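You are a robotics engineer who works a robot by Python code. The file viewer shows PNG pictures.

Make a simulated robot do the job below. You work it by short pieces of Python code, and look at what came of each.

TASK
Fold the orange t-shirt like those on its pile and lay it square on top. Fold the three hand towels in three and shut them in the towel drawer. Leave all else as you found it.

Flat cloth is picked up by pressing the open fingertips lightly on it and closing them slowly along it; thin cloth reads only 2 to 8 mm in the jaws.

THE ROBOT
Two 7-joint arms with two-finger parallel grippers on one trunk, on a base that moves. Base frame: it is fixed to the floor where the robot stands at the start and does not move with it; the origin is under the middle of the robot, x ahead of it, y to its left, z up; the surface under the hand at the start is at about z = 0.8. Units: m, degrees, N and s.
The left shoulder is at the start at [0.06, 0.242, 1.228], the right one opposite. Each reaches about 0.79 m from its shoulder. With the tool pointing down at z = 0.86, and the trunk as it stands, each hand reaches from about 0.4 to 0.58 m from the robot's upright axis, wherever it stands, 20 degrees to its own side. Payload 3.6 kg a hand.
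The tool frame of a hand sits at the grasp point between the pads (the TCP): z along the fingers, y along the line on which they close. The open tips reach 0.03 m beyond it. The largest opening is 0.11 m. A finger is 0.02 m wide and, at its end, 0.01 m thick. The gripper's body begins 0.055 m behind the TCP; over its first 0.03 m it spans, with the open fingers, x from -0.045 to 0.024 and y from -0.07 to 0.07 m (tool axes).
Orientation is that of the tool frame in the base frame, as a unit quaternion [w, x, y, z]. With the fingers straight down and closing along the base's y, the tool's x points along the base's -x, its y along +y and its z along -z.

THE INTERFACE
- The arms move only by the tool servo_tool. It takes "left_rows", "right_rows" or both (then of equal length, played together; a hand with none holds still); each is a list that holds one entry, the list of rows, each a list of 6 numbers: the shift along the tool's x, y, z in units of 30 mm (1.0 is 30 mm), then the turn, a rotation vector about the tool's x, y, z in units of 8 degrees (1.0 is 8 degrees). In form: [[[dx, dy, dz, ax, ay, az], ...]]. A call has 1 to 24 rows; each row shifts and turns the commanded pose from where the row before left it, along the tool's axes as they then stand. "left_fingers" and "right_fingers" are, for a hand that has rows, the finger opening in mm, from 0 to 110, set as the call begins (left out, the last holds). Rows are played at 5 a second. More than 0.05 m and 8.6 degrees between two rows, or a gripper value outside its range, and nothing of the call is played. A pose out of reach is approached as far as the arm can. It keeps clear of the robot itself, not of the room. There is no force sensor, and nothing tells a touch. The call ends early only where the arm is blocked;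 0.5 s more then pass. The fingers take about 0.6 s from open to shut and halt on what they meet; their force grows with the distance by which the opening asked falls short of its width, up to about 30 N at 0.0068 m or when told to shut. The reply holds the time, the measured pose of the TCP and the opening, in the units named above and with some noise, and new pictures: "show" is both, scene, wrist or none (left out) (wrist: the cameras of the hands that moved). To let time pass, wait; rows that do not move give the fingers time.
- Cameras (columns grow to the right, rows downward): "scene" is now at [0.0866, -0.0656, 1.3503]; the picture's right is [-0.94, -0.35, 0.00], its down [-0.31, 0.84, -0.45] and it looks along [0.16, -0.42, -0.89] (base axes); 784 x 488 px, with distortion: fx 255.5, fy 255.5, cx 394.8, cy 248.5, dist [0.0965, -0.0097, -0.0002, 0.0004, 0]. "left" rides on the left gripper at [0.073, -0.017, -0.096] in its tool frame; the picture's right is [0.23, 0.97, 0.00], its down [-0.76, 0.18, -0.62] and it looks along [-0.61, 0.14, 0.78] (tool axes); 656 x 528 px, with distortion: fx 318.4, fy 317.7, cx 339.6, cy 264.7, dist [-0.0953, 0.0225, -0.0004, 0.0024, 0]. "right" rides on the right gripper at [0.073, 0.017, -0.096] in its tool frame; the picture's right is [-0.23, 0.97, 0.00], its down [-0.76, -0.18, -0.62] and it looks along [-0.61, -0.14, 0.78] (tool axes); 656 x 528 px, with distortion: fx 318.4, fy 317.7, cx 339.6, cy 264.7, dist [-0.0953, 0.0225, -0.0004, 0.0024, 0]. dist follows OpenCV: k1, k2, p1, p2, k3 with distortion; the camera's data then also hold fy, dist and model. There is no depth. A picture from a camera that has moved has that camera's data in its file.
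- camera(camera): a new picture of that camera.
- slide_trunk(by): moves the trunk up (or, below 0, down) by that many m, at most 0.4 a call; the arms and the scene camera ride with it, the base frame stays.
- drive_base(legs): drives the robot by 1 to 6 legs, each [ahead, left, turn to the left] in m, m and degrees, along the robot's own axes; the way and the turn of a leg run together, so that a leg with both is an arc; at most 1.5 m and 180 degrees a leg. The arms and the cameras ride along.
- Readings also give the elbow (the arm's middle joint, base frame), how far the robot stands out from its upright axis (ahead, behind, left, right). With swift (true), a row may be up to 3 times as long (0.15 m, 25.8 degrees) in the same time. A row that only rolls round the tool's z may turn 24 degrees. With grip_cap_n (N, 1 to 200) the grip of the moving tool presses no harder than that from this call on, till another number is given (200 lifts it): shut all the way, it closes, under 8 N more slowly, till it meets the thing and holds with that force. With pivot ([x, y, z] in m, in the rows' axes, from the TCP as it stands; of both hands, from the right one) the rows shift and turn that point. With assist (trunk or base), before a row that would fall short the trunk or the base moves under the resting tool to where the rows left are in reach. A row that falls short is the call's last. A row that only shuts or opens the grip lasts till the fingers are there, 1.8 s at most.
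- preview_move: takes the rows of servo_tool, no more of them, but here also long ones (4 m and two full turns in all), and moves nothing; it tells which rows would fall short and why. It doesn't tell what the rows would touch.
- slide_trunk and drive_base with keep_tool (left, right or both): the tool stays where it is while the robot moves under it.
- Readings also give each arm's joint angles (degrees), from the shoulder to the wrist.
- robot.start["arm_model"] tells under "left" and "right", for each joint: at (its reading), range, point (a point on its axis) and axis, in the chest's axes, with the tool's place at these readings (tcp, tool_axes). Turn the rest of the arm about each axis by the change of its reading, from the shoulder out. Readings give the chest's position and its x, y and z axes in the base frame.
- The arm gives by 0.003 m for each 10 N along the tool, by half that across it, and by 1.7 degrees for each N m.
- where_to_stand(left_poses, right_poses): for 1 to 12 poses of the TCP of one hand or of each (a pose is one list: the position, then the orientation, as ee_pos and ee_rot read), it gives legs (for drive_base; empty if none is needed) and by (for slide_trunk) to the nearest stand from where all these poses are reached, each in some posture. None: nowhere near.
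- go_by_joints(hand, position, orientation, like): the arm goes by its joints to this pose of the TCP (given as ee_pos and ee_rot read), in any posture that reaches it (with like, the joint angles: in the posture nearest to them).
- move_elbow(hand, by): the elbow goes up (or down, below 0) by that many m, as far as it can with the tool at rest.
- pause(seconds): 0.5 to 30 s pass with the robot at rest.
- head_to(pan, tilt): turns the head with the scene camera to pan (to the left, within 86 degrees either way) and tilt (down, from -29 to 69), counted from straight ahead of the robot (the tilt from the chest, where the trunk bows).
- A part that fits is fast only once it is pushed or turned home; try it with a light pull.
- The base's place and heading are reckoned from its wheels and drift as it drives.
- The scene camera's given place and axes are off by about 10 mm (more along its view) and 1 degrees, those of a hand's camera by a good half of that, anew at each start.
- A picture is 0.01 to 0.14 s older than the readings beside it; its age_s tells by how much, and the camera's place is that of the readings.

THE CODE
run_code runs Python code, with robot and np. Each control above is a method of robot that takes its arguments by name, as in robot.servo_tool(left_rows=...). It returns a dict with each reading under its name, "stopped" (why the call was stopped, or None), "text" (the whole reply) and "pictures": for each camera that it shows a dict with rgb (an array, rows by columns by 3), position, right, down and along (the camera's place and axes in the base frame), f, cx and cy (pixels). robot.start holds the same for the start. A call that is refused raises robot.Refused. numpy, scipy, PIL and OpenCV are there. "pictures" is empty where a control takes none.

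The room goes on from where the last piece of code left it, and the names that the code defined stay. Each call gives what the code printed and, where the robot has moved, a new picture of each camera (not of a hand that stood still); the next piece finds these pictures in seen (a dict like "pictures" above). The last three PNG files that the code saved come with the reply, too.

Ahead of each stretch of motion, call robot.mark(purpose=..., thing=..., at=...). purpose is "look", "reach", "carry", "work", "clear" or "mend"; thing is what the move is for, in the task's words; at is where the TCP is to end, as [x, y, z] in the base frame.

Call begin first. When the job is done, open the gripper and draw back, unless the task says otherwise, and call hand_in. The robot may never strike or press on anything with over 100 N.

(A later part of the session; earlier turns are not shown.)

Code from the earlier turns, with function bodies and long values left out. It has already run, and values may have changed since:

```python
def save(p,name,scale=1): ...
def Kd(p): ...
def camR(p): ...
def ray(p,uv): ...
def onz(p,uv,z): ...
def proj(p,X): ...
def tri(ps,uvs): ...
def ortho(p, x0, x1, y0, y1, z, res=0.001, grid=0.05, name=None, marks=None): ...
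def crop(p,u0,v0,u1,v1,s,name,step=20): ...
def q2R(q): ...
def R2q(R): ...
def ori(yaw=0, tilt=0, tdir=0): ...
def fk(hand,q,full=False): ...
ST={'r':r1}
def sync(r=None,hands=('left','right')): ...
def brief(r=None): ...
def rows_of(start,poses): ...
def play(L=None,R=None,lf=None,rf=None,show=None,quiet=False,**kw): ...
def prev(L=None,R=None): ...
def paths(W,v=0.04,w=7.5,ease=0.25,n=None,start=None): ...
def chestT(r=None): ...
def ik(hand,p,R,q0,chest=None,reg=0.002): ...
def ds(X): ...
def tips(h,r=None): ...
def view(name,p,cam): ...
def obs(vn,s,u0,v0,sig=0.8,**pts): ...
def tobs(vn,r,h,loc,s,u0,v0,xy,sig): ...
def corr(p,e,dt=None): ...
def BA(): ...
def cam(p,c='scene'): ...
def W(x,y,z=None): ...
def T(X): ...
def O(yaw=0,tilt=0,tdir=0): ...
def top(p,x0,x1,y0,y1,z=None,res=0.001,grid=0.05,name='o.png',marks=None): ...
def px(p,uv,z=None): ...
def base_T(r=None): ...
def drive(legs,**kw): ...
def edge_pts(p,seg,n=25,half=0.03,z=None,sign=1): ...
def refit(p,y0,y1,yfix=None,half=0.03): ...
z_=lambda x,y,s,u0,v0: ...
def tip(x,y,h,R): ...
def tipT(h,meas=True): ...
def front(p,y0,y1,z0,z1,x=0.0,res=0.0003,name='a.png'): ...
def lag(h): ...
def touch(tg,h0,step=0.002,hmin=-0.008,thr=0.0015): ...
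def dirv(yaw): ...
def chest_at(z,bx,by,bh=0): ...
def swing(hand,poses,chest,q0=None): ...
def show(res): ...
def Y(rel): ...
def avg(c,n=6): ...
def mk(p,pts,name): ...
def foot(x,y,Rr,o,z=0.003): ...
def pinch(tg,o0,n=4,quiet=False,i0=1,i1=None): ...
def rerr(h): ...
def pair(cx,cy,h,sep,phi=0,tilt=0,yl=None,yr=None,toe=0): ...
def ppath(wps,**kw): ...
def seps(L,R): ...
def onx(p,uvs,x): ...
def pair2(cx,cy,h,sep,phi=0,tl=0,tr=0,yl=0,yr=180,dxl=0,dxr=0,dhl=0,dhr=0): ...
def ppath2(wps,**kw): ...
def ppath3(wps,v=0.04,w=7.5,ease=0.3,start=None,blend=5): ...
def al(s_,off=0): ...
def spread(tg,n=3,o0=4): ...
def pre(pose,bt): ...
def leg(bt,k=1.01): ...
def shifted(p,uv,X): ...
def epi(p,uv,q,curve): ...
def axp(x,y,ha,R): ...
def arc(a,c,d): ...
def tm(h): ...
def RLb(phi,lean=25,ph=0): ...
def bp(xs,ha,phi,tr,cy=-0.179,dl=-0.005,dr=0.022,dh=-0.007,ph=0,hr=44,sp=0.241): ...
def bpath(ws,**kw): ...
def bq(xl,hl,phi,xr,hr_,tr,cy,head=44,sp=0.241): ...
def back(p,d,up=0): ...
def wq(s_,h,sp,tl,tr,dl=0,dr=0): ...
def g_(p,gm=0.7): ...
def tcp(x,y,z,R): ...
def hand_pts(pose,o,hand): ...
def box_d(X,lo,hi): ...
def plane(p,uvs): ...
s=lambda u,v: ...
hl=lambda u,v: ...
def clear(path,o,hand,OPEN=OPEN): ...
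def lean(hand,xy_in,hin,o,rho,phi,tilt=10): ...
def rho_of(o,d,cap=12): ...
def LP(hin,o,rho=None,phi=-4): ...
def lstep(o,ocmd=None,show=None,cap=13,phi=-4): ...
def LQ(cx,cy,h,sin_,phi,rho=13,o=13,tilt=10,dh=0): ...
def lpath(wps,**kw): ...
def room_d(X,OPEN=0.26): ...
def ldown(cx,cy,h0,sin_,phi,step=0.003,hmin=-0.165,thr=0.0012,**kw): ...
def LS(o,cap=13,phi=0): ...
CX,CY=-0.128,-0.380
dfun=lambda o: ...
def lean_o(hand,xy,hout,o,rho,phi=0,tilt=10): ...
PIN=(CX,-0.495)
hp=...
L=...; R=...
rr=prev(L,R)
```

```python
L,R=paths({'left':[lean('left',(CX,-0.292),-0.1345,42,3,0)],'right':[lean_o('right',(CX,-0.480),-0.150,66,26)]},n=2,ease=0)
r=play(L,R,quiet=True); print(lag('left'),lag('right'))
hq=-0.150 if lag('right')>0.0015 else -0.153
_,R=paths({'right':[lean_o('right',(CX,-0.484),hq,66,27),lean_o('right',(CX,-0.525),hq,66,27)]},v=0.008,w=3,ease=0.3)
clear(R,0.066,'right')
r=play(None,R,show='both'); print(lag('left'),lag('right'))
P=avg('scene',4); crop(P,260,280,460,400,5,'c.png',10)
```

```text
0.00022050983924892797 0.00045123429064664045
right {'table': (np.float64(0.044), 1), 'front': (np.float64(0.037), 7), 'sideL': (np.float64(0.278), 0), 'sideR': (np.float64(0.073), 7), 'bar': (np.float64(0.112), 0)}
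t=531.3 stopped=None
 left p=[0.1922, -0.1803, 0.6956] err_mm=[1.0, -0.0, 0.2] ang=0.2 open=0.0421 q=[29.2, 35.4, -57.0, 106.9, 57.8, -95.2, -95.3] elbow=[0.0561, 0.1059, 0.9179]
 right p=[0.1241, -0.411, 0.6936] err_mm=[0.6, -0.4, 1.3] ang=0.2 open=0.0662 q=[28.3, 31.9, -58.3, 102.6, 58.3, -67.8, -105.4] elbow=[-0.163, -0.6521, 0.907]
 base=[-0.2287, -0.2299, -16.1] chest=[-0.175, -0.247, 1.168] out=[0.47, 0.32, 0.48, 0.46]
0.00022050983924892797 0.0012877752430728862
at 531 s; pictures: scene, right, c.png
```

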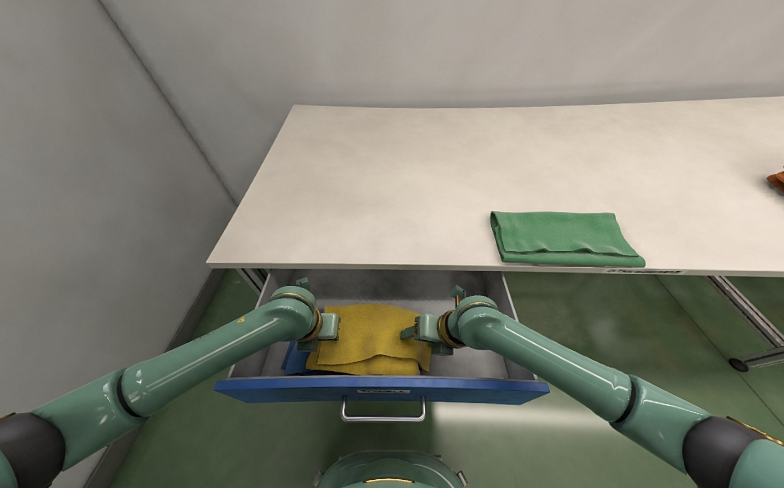

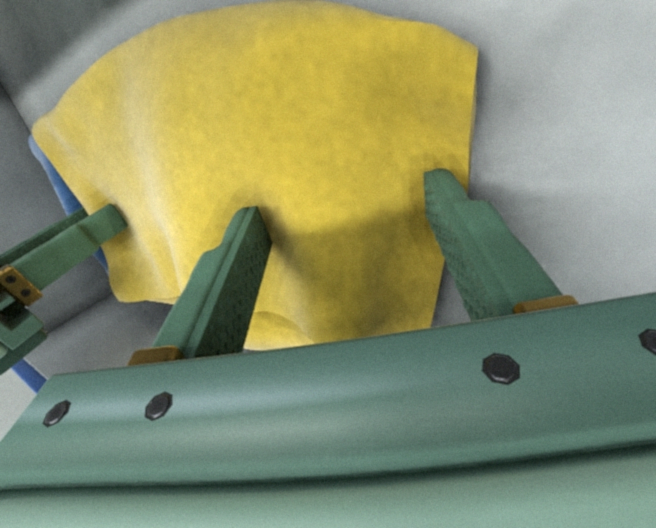

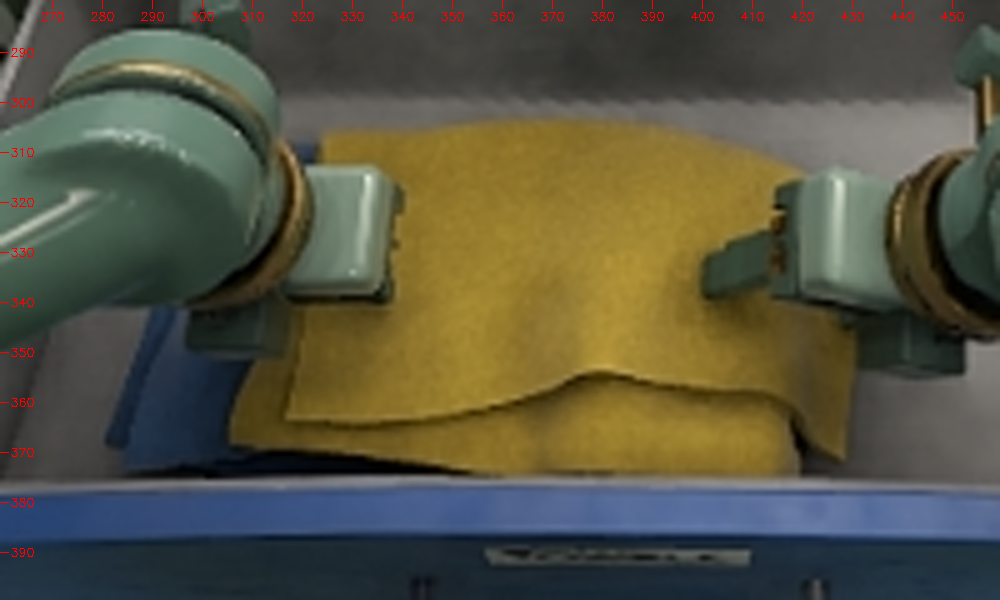

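```python
brief(ST['r'])
P=avg('scene',8); HL=avg('left',4); HR=avg('right',4)
crop(g_(P,0.7),340,290,470,385,8,'a.png',10)
top(g_(P,0.7),-0.24,0.0,-0.60,-0.14,z=0.675,res=0.0005,grid=0.02,name='b.png')
save(g_(HL,0.8),'c.png',1.5)
```

```text
t=531.3 stopped=None
 left p=[0.1922, -0.1803, 0.6956] err_mm=[1.0, -0.0, 0.2] ang=0.2 open=0.0421 q=[29.2, 35.4, -57.0, 106.9, 57.8, -95.2, -95.3] elbow=[0.0561, 0.1059, 0.9179]
 right p=[0.1241, -0.411, 0.6936] err_mm=[0.6, -0.4, 1.3] ang=0.2 open=0.0662 q=[28.3, 31.9, -58.3, 102.6, 58.3, -67.8, -105.4] elbow=[-0.163, -0.6521, 0.907]
 base=[-0.2287, -0.2299, -16.1] chest=[-0.175, -0.247, 1.168] out=[0.47, 0.32, 0.48, 0.46]
at 531 s; pictures: a.png, b.png, c.png
```

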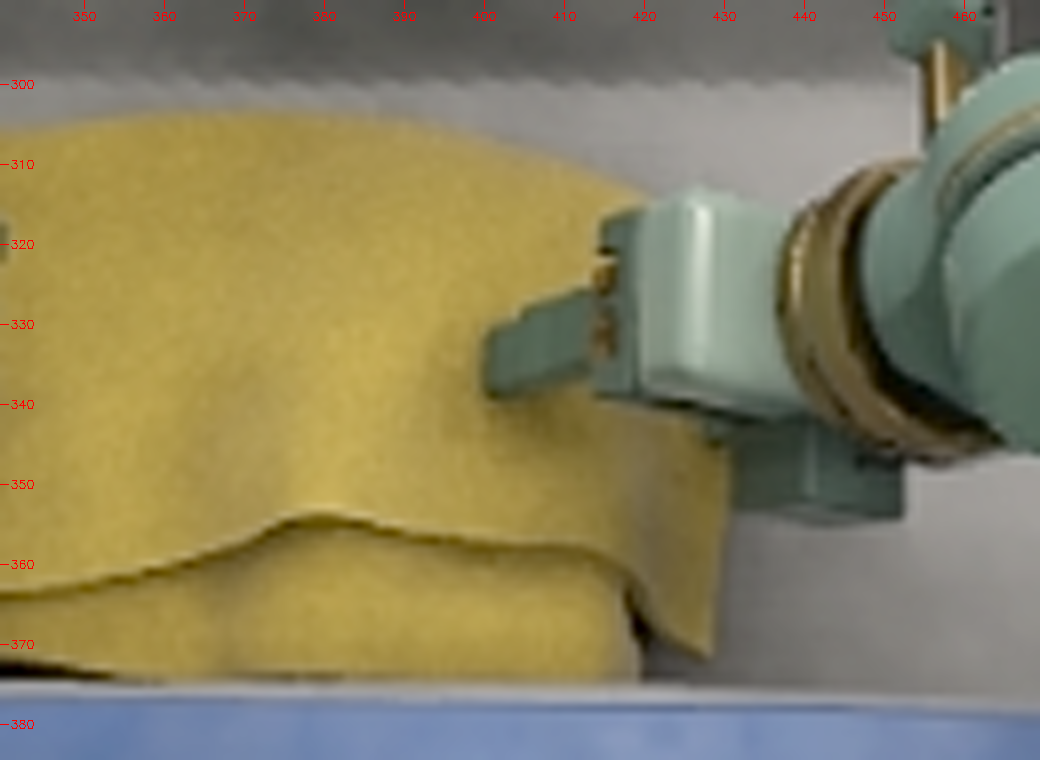

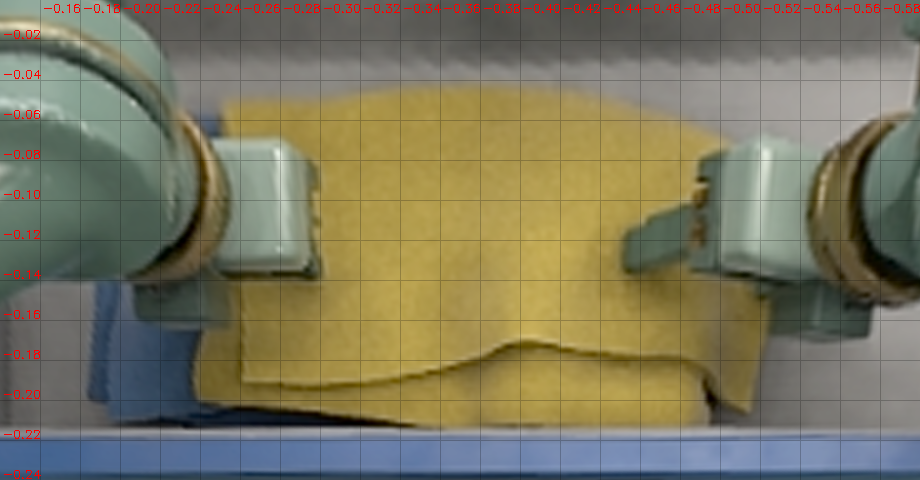

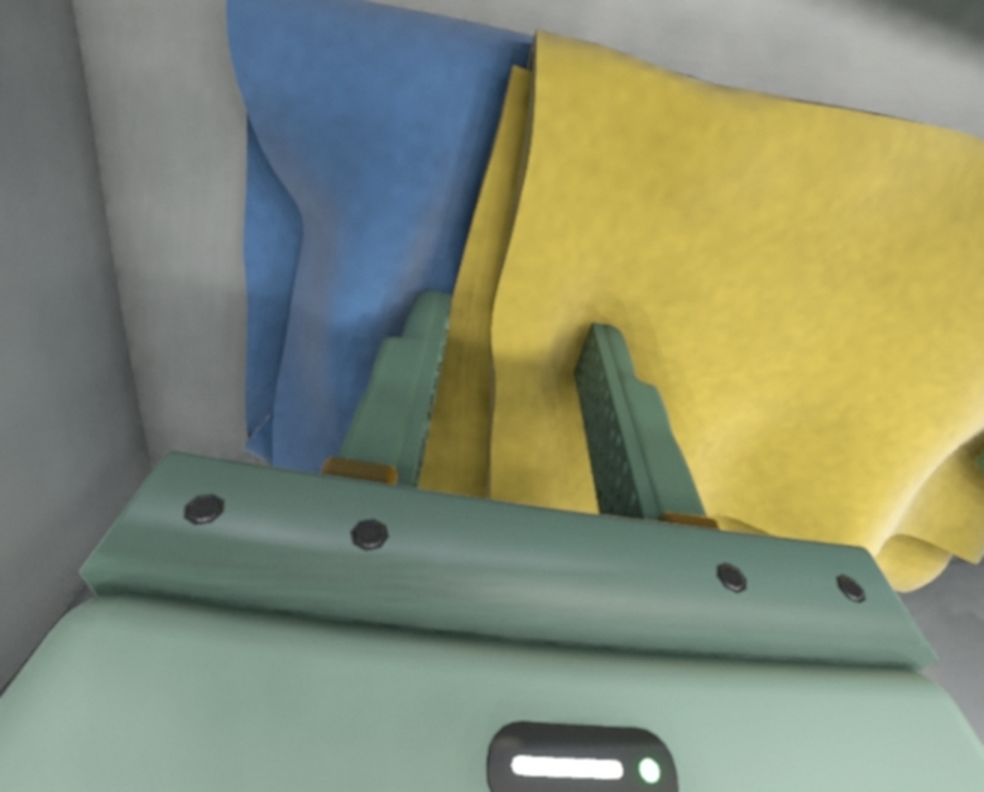

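```python
_,R=paths({'right':[lean_o('right',(CX,-0.528),-0.125,66,24),lean_o('right',(CX,-0.575),-0.085,66,18)]},v=0.02,w=4,ease=0.5)
rr=prev(None,R); clear(R,0.066,'right')
if 'every row' in rr['text']:
    r=play(None,R,show='both')
    P=avg('scene',8); HR=avg('right',5)
    crop(g_(P,0.7),340,290,470,385,8,'a.png',10); crop(g_(HR,0.8),20,20,420,360,3,'b.png')
```

```text
PREVIEW: every row is in reach
right {'table': (np.float64(0.044), 1), 'front': (np.float64(0.037), 1), 'sideL': (np.float64(0.32), 0), 'sideR': (np.float64(0.077), 5), 'bar': (np.float64(0.126), 0)}
t=532.9 stopped=None
 left p=[0.1922, -0.1803, 0.6957] err_mm=[1.0, -0.0, 0.3] ang=0.3 open=0.0421 q=[29.2, 35.4, -57.0, 106.9, 57.8, -95.2, -95.3] elbow=[0.0561, 0.1059, 0.9179]
 right p=[0.1117, -0.4535, 0.7562] err_mm=[0.4, -1.2, -0.4] ang=0.4 open=0.0665 q=[33.9, 39.3, -58.1, 116.0, 66.2, -86.7, -92.4] elbow=[-0.1561, -0.6889, 0.9371]
 base=[-0.2287, -0.2299, -16.1] chest=[-0.1749, -0.247, 1.168] out=[0.47, 0.32, 0.48, 0.49]
at 533 s; pictures: scene, right, a.png, b.png
```

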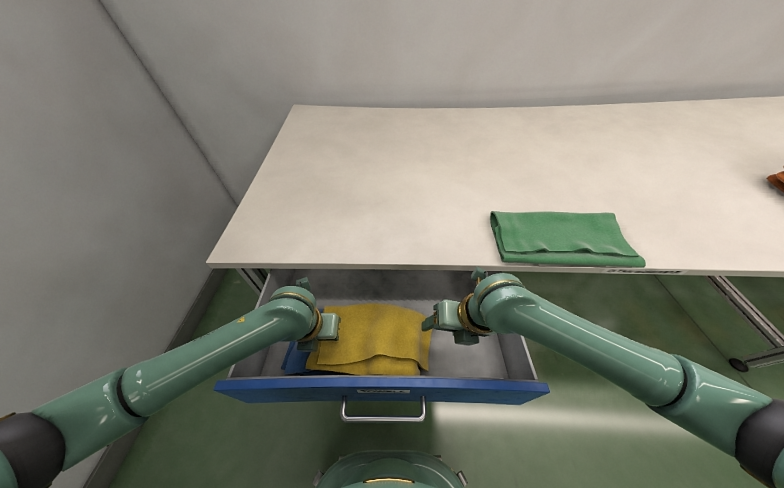

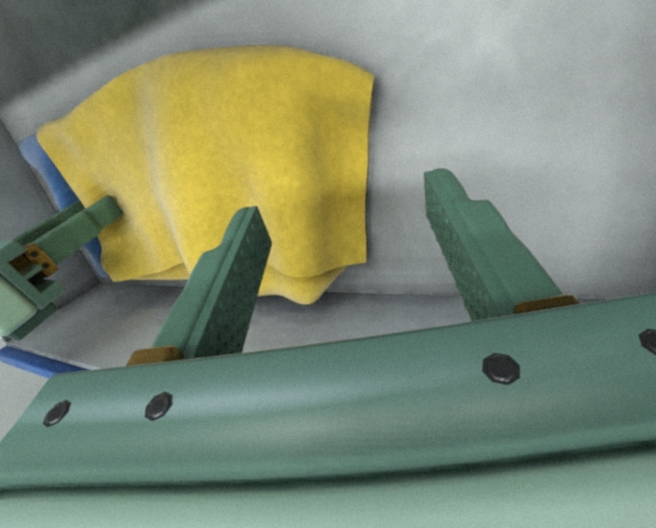

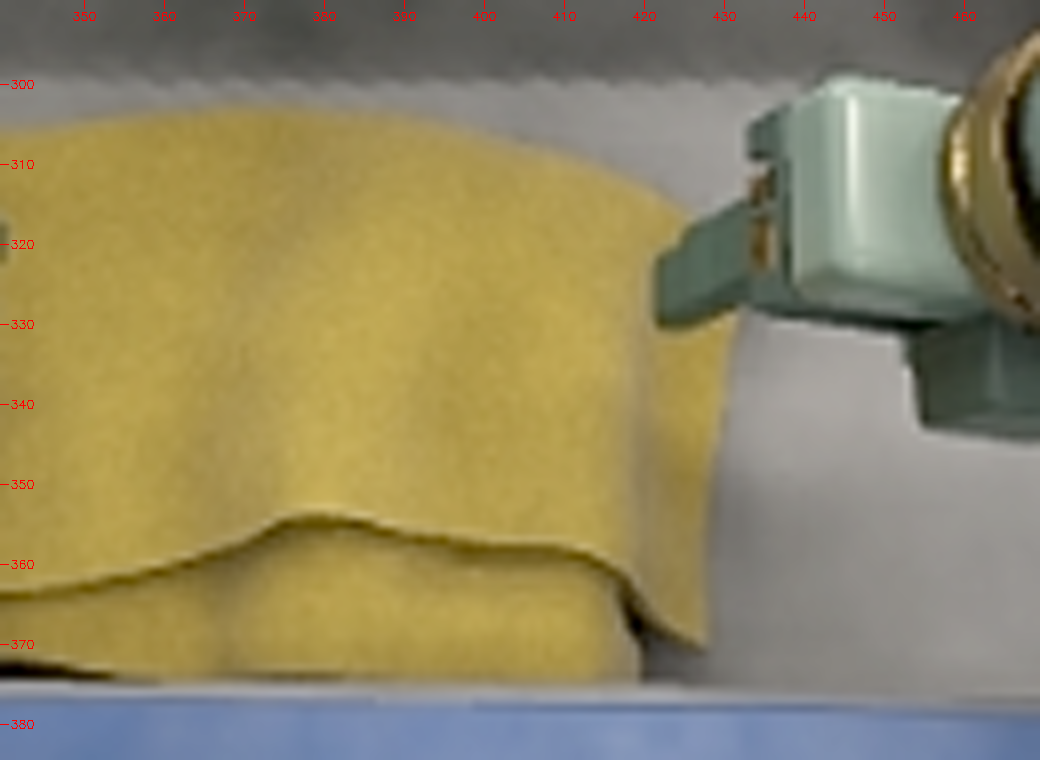

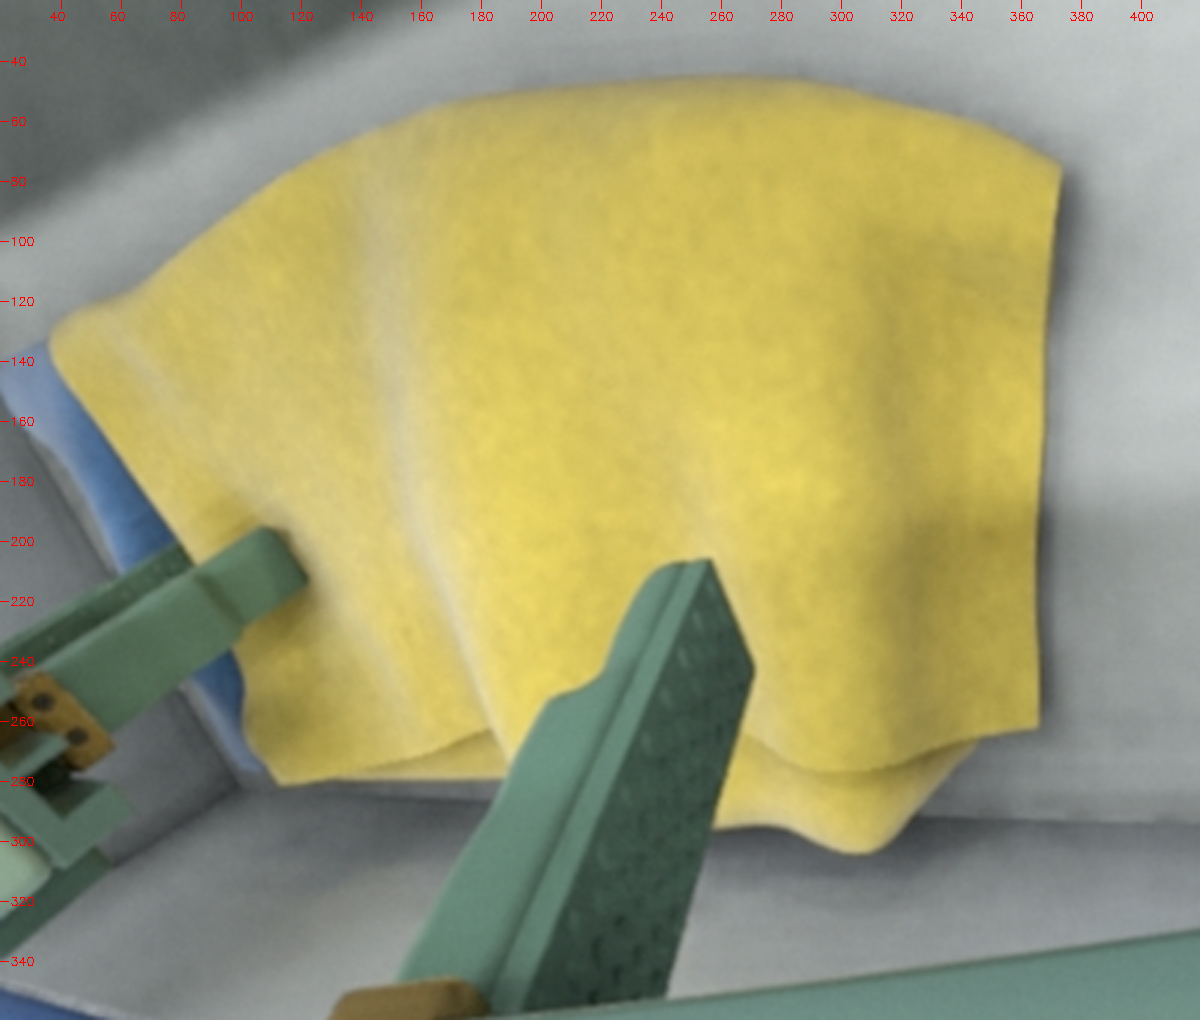

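```python
X,e=tri([P,HR],[(427.5,370),(365.5,262)]); print('flap near-right corner',T(X).round(4),np.round(e,4))
# top flap's near edge in the hand picture, matched along its curve in the scene picture
curveP=[(340,364),(350,363),(360,361),(370,357),(376,354.3),(380,353.8),(385,354.7),(390,356),(400,357.5),(410,357.8),(414,358.7),(417,361),(420,364.5),(424,368),(427.5,370)]
for uv in [(268,265),(283,273),(298,277),(312,276),(325,271),(340,266),(352,264),(182,263),(160,272),(135,278)]:
    try: print(uv,epi(HR,uv,P,curveP))
    except Exception as ex: print(uv,ex)
for z in (0.66,0.67,0.68): print(z,px(HR,[(306,303),(343,269),(280,294)],z).tolist())
```

```text
flap near-right corner [-0.1955 -0.5151  0.648 ] [0.0015 0.0015]
(268, 265) (array([-0.1255, -0.5311,  0.7727]), 1000000000.0)
(283, 273) (array([-0.129 , -0.5348,  0.7717]), 1000000000.0)
(298, 277) (array([-0.1313, -0.5388,  0.7702]), 1000000000.0)
(312, 276) (array([-0.1321, -0.5426,  0.7681]), 1000000000.0)
(325, 271) (array([-0.1317, -0.5462,  0.7657]), 1000000000.0)
(340, 266) (array([-0.1314, -0.5504,  0.7632]), 1000000000.0)
(352, 264) (array([-0.1315, -0.5539,  0.7616]), 1000000000.0)
(182, 263) (array([-0.1165, -0.5131,  0.7871]), 1000000000.0)
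(160, 272) (array([-0.1164, -0.5095,  0.7924]), 1000000000.0)
(135, 278) (array([-0.1152, -0.506 ,  0.7977]), 1000000000.0)
0.66 [[-0.2265, -0.4604, 0.66], [-0.1937, -0.5004, 0.66], [-0.2186, -0.4375, 0.66]]
0.67 [[-0.2188, -0.4675, 0.67], [-0.1878, -0.5053, 0.67], [-0.2113, -0.4458, 0.67]]
0.68 [[-0.2111, -0.4746, 0.68], [-0.1818, -0.5103, 0.68], [-0.204, -0.4542, 0.68]]
at 533 s; pictures: none, as the robot has not moved
```

```python
def epi2(p,uv,q,curve,zmin=0.63,zmax=0.75):
    v=ray(p,uv)[0]; o=np.array(p['position']); ts=np.linspace(0.1,1.0,1800); X=o+ts[:,None]*v; U=proj(q,X)
    C=np.vstack([np.linspace(a,b,30) for a,b in zip(np.array(curve,float)[:-1],np.array(curve,float)[1:])])
    d=np.linalg.norm(U[:,None]-C[None],axis=2).min(1); d[(X[:,2]<zmin)|(X[:,2]>zmax)]=1e9; i=d.argmin(); return T(X[i]).round(4).tolist(),round(float(d[i]),1)
for uv in [(135,278),(160,272),(182,263),(268,265),(283,273),(298,277),(312,276),(325,271),(340,266),(352,264),(365,262)]:
    print(uv,epi2(HR,uv,P,curveP))
print('lower roll outer face',[epi2(HR,uv,P,[(416,361),(418.5,365),(419.5,370),(419,374)]) for uv in [(343,269),(335,278),(325,291)]])
```

```text
(135, 278) ([-0.1851, -0.3088, 0.6927], 6.4)
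(160, 272) ([-0.1911, -0.3157, 0.6719], 0.1)
(182, 263) ([-0.1858, -0.3417, 0.664], 0.1)
(268, 265) ([-0.179, -0.4523, 0.6797], 0.1)
(283, 273) ([-0.1814, -0.4683, 0.6866], 0.1)
(298, 277) ([-0.1832, -0.4805, 0.6884], 0.0)
(312, 276) ([-0.1857, -0.4879, 0.6829], 0.0)
(325, 271) ([-0.1874, -0.4932, 0.6735], 0.1)
(340, 266) ([-0.1898, -0.4998, 0.6624], 0.1)
(352, 264) ([-0.1925, -0.5059, 0.6548], 0.0)
(365, 262) ([-0.1947, -0.5134, 0.648], 0.0)
lower roll outer face [([-0.1977, -0.4971, 0.6532], 0.1), ([-0.1979, -0.4954, 0.6658], 0.1), ([-0.1991, -0.4935, 0.6809], 0.1)]
at 533 s; pictures: none, as the robot has not moved
```

```python
Rv=O(180,2,0); xs=-0.153
robot.mark(purpose='mend',thing='yellow hand towel (curled right end)',at=[float(v) for v in tip(xs,-0.53,-0.147,Rv)[0]])
_,R=paths({'right':[tip(xs+0.005,-0.535,-0.095,O(180,4,0)),tip(xs,-0.52,-0.122,Rv),tip(xs,-0.483,-0.124,Rv),tip(xs,-0.483,-0.138,Rv)]},v=0.012,w=5,ease=0.4)
print(len(R)); rr=prev(None,R); clear(R+[tip(xs,-0.53,-0.148,Rv)],0.004,'right')
if 'every row' in rr['text']:
    r=play(None,R,rf=2,show='both'); print(lag('right'))
    P=avg('scene',6); crop(g_(P,0.7),340,290,470,385,8,'a.png',10)
```

```text
15
PREVIEW: every row is in reach
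right {'table': (np.float64(0.052), 7), 'front': (np.float64(0.027), 15), 'sideL': (np.float64(0.277), 14), 'sideR': (np.float64(0.08), 0), 'bar': (np.float64(0.095), 15)}
t=536.4 stopped=None
 left p=[0.1922, -0.1803, 0.6957] err_mm=[1.0, -0.0, 0.3] ang=0.3 open=0.0421 q=[29.2, 35.5, -57.0, 107.0, 57.8, -95.3, -95.3] elbow=[0.0561, 0.1059, 0.9179]
 right p=[0.11, -0.3849, 0.6928] err_mm=[0.4, -0.9, 0.5] ang=0.2 open=0.0000 q=[39.5, 18.3, -70.4, 96.5, 67.5, -109.0, -77.0] elbow=[-0.088, -0.598, 0.906]
 base=[-0.2287, -0.2299, -16.1] chest=[-0.1748, -0.247, 1.1678] out=[0.47, 0.32, 0.48, 0.38]
0.00046928022240200207
at 536 s; pictures: scene, right, a.png
```

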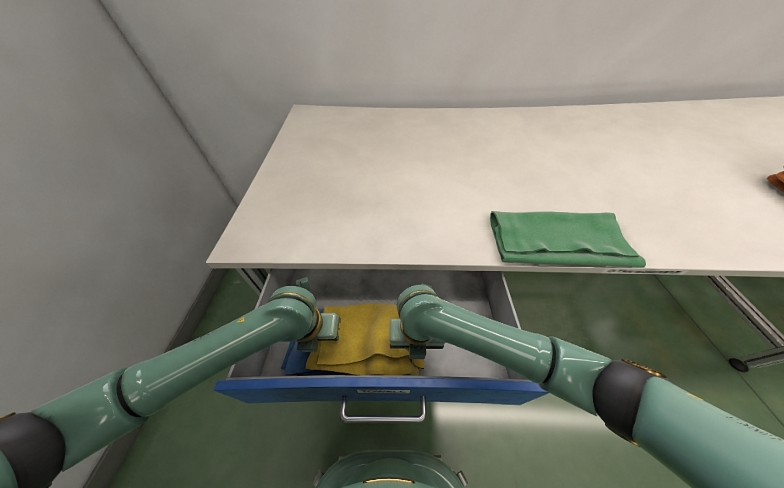

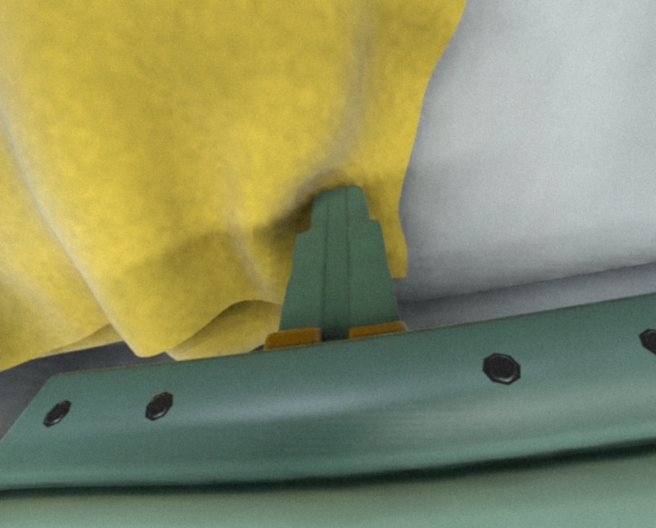

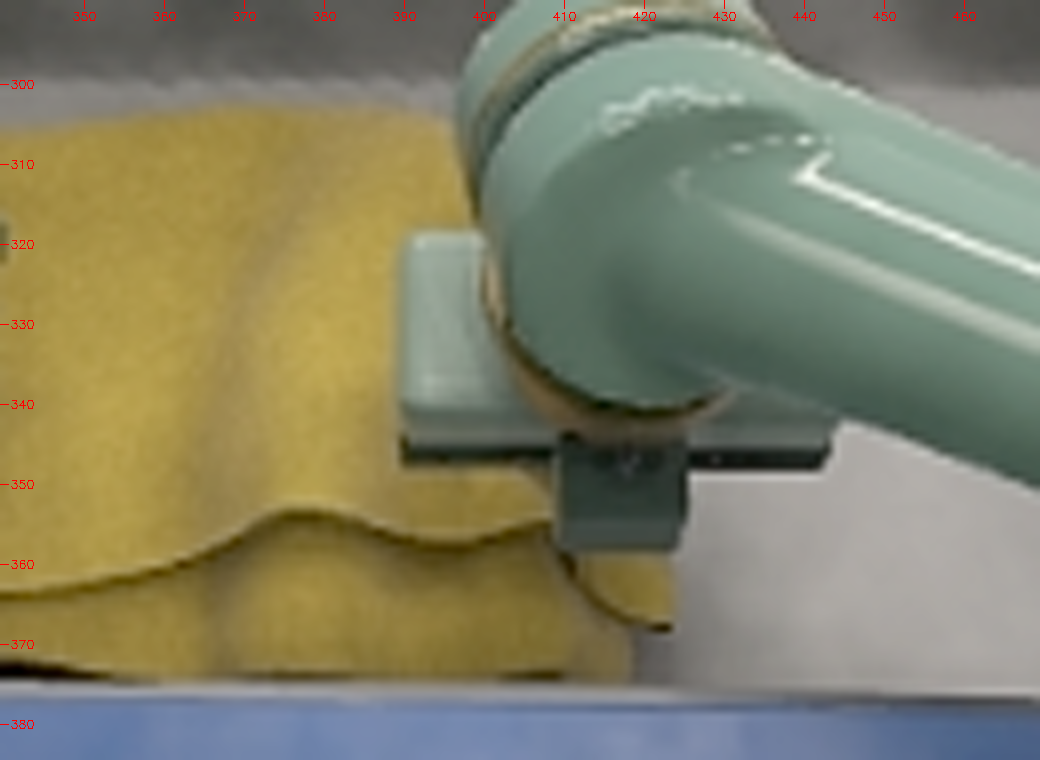

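```python
hs=-0.1455
r=play(None,[tip(xs,-0.482,hs,Rv)]*2,quiet=True); print(hs,lag('right'))
if lag('right')<0.0012:
    hs-=0.004; r=play(None,[tip(xs,-0.482,hs,Rv)]*2,quiet=True); print(hs,lag('right'))
hs2=hs-0.002 if lag('right')<0.0025 else hs
_,R=paths({'right':[tip(xs+0.002,-0.497,hs2,Rv),tip(xs+0.006,-0.524,hs2,Rv)]},v=0.009,ease=0.3)
r=play(None,R,show='both'); print(hs2,lag('right'))
P=avg('scene',6); crop(g_(P,0.7),270,290,470,385,5,'a.png',10)
```

```text
-0.1455 0.001369280222402125
t=538.5 stopped=None
 left p=[0.1922, -0.1803, 0.6957] err_mm=[1.0, -0.0, 0.3] ang=0.3 open=0.0421 q=[29.2, 35.5, -57.0, 107.0, 57.8, -95.3, -95.3] elbow=[0.0561, 0.1059, 0.9179]
 right p=[0.1043, -0.426, 0.6825] err_mm=[0.5, -0.9, -0.3] ang=0.1 open=0.0000 q=[38.7, 24.4, -69.5, 98.0, 66.6, -104.0, -82.2] elbow=[-0.104, -0.627, 0.912]
 base=[-0.2287, -0.2299, -16.1] chest=[-0.1748, -0.2471, 1.1678] out=[0.47, 0.32, 0.48, 0.42]
-0.1475 -0.0003307197775979098
at 539 s; pictures: scene, right, a.png
```

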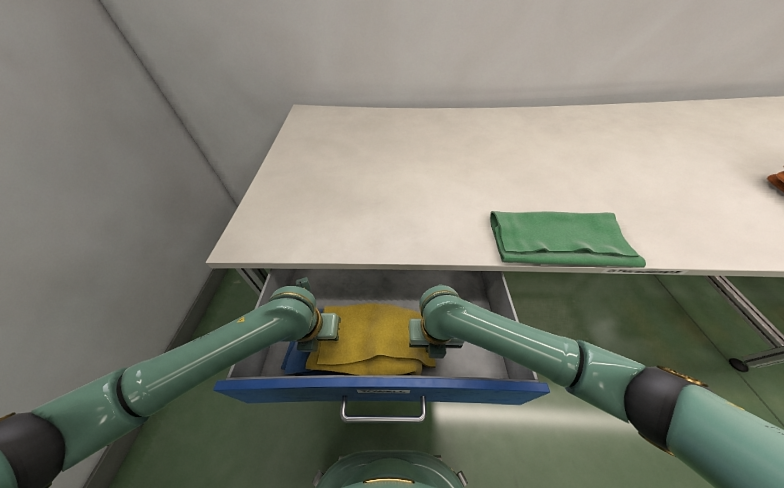

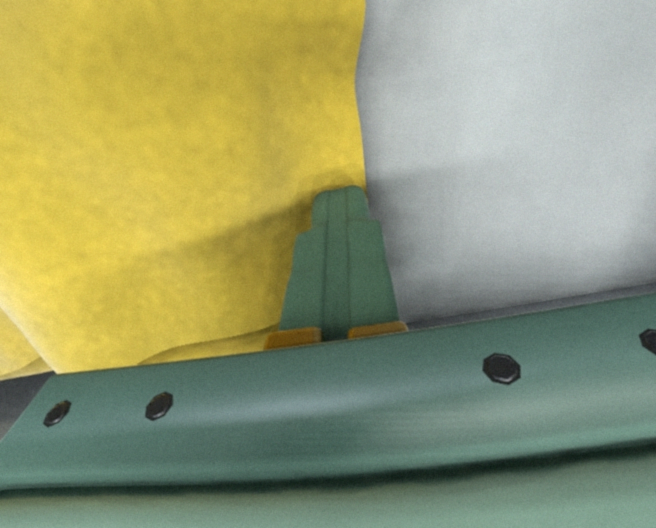

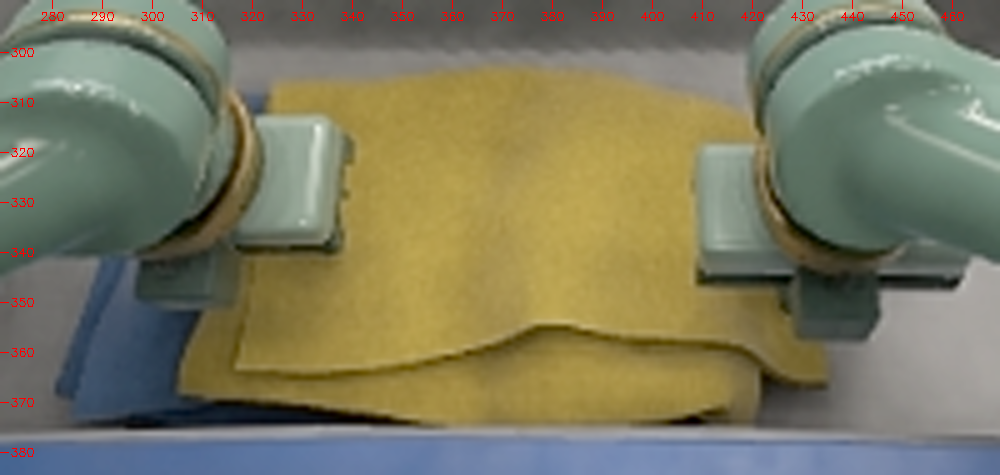

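```python
xs=-0.150
r=play(None,[tip(xs,-0.522,-0.122,Rv),tip(xs,-0.508,-0.100,Rv)],quiet=True)
_,R=paths({'right':[lean('right',(xs,-0.460),-0.100,48,5,0,2),lean('right',(xs,-0.458),-0.129,48,7,0,2)]},v=0.011,w=4,ease=0.5)
rr=prev(None,R); clear(R,0.048,'right')
if 'every row' in rr['text']:
    r=play(None,R,rf=48,show='both'); print(lag('right'))
    P=avg('scene',6); crop(g_(P,0.7),340,290,470,385,8,'a.png',10)
```

```text
PREVIEW: every row is in reach
right {'table': (np.float64(0.049), 4), 'front': (np.float64(0.03), 5), 'sideL': (np.float64(0.295), 4), 'sideR': (np.float64(0.129), 5), 'bar': (np.float64(0.108), 5)}
t=541.0 stopped=None
 left p=[0.1922, -0.1803, 0.6957] err_mm=[1.0, -0.0, 0.3] ang=0.3 open=0.0421 q=[29.2, 35.5, -57.0, 107.0, 57.8, -95.2, -95.3] elbow=[0.0561, 0.1059, 0.9179]
 right p=[0.1109, -0.3927, 0.6976] err_mm=[0.5, -0.7, 0.0] ang=0.3 open=0.0475 q=[37.2, 22.8, -66.8, 100.1, 66.3, -100.5, -84.1] elbow=[-0.1061, -0.6179, 0.9069]
 base=[-0.2287, -0.2299, -16.1] chest=[-0.1751, -0.2473, 1.168] out=[0.47, 0.32, 0.48, 0.4]
2.697041142107892e-05
at 541 s; pictures: scene, right, a.png
```

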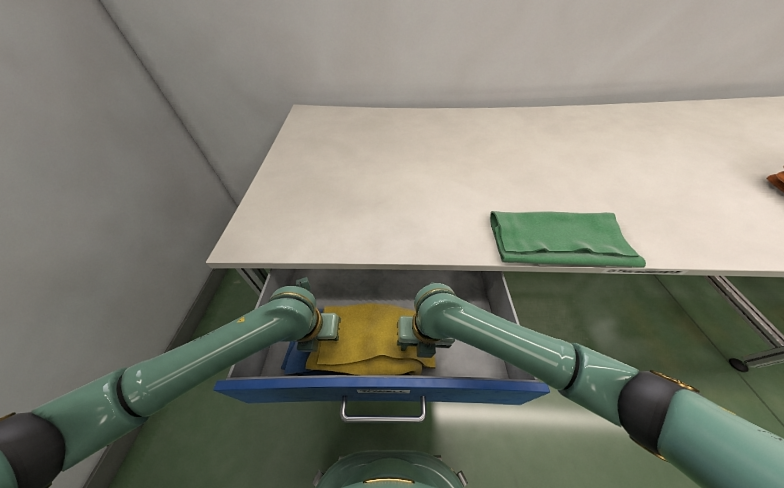

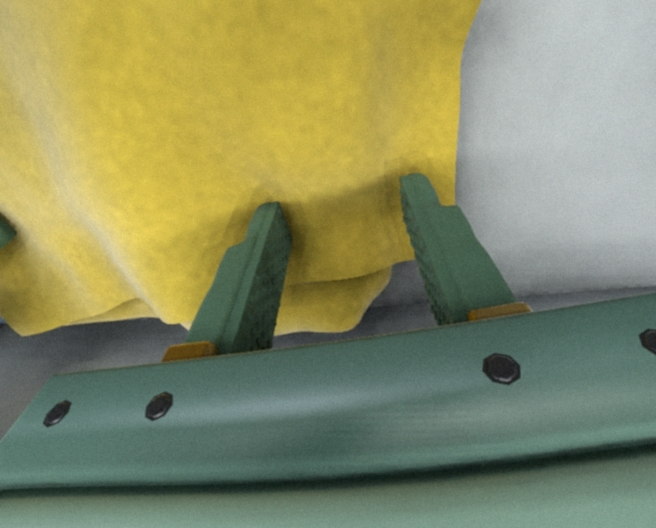

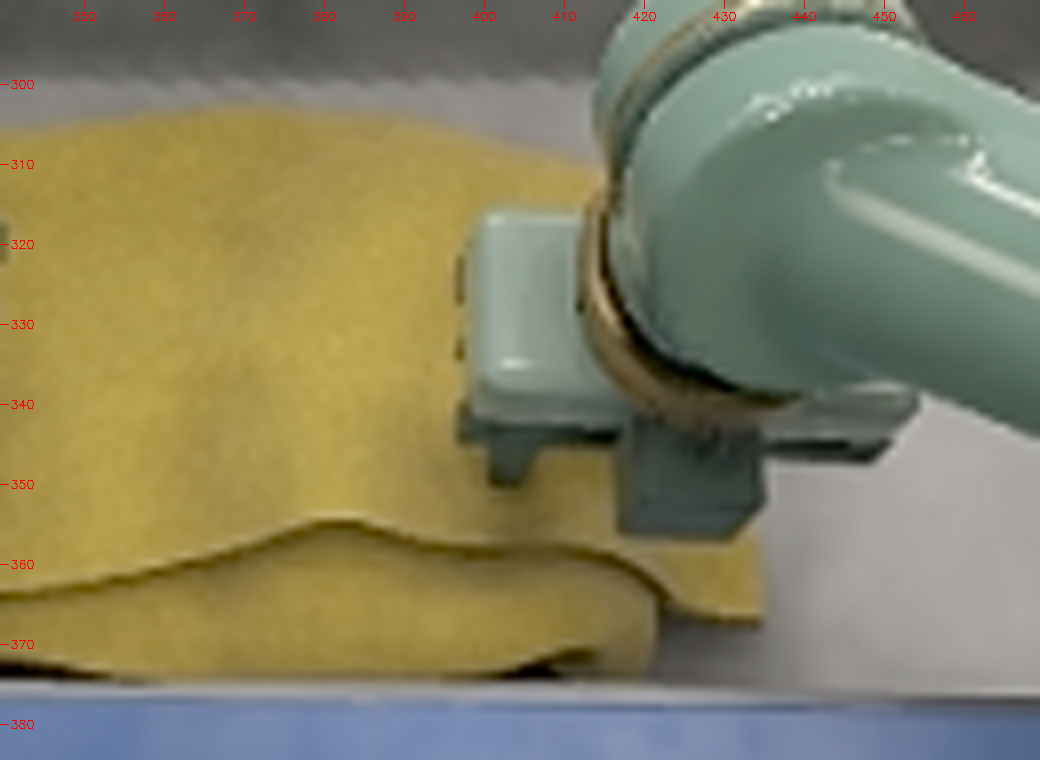

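```python
hi=-0.136
r=play(None,[lean('right',(xs,-0.458),hi,48,6,0,2)]*2,quiet=True); print(lag('right'))
if lag('right')<0.0008:
    hi-=0.003
for o,oc,rho in ((36,36,6),(24,24,8),(11,0,10)):
    r=play(None,[lean('right',(xs,-0.458),hi,o,rho,0,2)],rf=oc,quiet=True,show='both'); print(r['right_opening'],lag('right'))
P=avg('scene',6); crop(g_(P,0.7),340,290,470,385,8,'a.png',10)
```

```text
0.0011648486827159354
0.0358 0.0008376779031099568
0.0233 0.0012270030235888019
0.0074 0.0012480758563471195
at 544 s; pictures: scene, right, a.png
```

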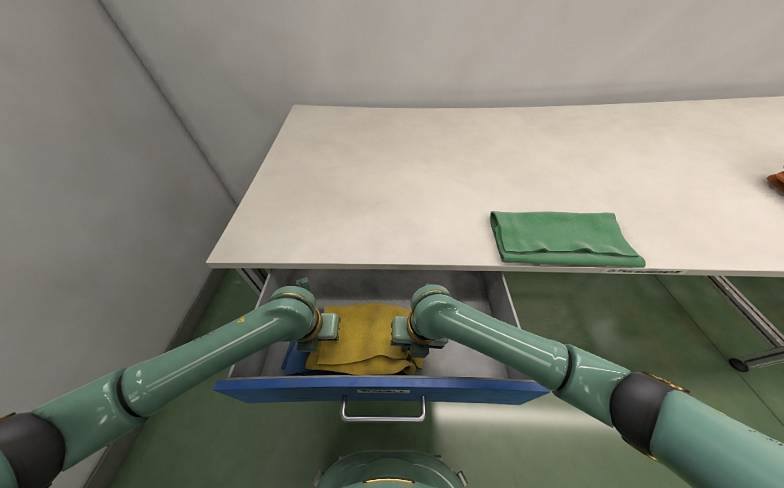

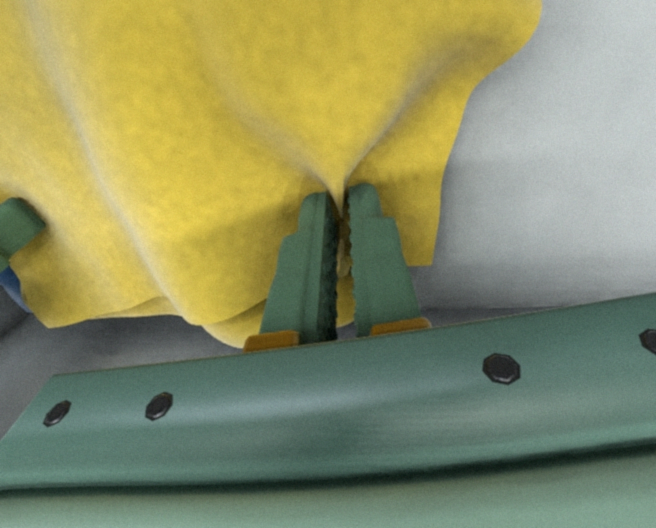

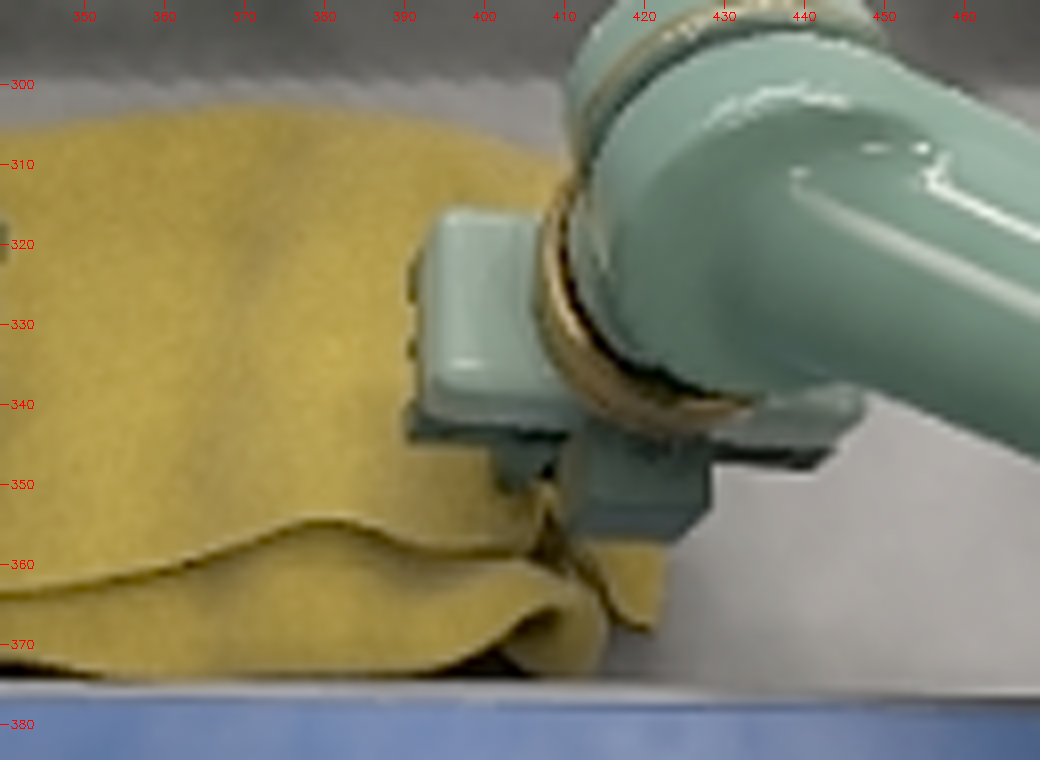

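```python
_,R=paths({'right':[lean('right',(xs+0.002,-0.460),-0.108,8,7,0,2),lean('right',(xs+0.008,-0.485),-0.082,8,0,0,2)]},v=0.012,w=3,ease=0.5)
rr=prev(None,R)
if 'every row' in rr['text']:
    r=play(None,R,show='both'); print(r['right_opening'],lag('right'))
    P=avg('scene',6); crop(g_(P,0.7),340,290,470,385,8,'a.png',10)
```

```text
PREVIEW: every row is in reach
t=545.8 stopped=None
 left p=[0.1919, -0.1814, 0.6963] err_mm=[0.7, -1.1, 0.9] ang=0.6 open=0.0423 q=[29.2, 35.4, -57.0, 107.0, 57.9, -95.0, -95.4] elbow=[0.0561, 0.1059, 0.9179]
 right p=[0.1174, -0.3974, 0.7488] err_mm=[0.3, 0.3, 0.5] ang=0.2 open=0.0073 q=[43.4, 21.0, -67.8, 104.9, 78.3, -119.7, -69.8] elbow=[-0.076, -0.6171, 0.9219]
 base=[-0.2287, -0.2299, -16.1] chest=[-0.175, -0.2471, 1.1682] out=[0.48, 0.32, 0.48, 0.39]
0.0073 0.0004692802224021131
at 546 s; pictures: scene, right, a.png
```

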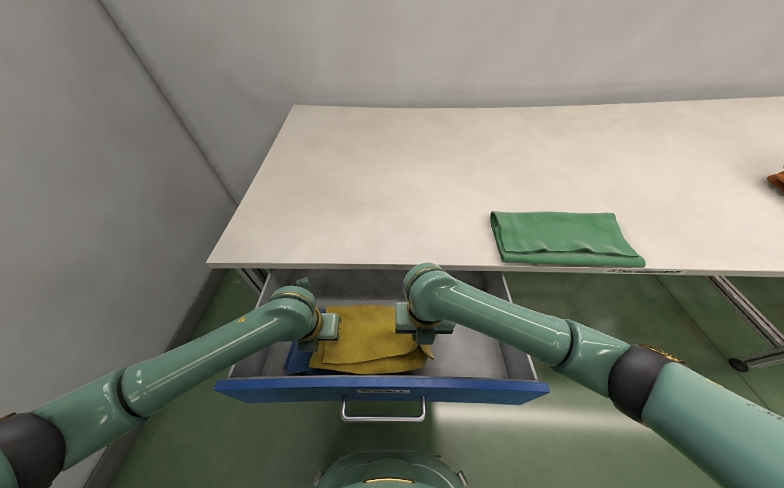

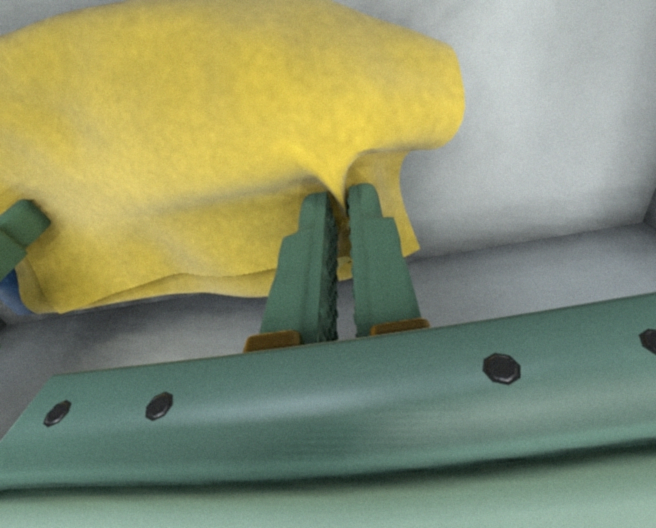

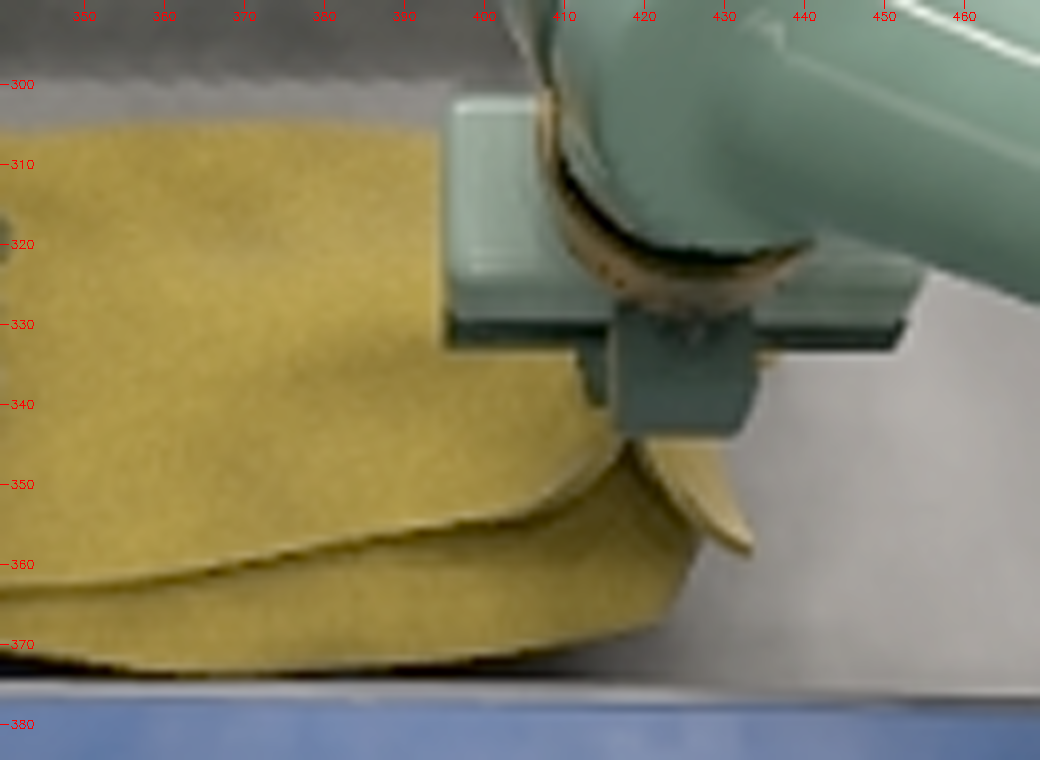

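```python
xs2=xs+0.008
_,R=paths({'right':[lean('right',(xs2,-0.488),-0.108,8,0,0,2),lean('right',(xs2,-0.483),-0.137,8,8,0,2)]},v=0.011,w=3,ease=0.5)
rr=prev(None,R)
if 'every row' in rr['text']:
    r=play(None,R,show='both'); print(r['right_opening'],lag('right'))
    P=avg('scene',6); crop(g_(P,0.7),340,290,470,385,8,'a.png',10)
```

```text
PREVIEW: every row is in reach
t=548.1 stopped=None
 left p=[0.1919, -0.1806, 0.6958] err_mm=[0.7, -0.3, 0.4] ang=0.3 open=0.0421 q=[29.2, 35.5, -57.0, 106.9, 57.8, -95.1, -95.4] elbow=[0.0561, 0.1059, 0.9179]
 right p=[0.1173, -0.4013, 0.693] err_mm=[0.8, -1.6, 1.2] ang=0.1 open=0.0066 q=[37.4, 23.5, -66.0, 98.3, 66.5, -97.4, -87.6] elbow=[-0.107, -0.6221, 0.909]
 base=[-0.2287, -0.2299, -16.1] chest=[-0.1753, -0.2472, 1.1682] out=[0.48, 0.32, 0.48, 0.41]
0.0066 0.0012136182159082631
at 548 s; pictures: scene, right, a.png
```

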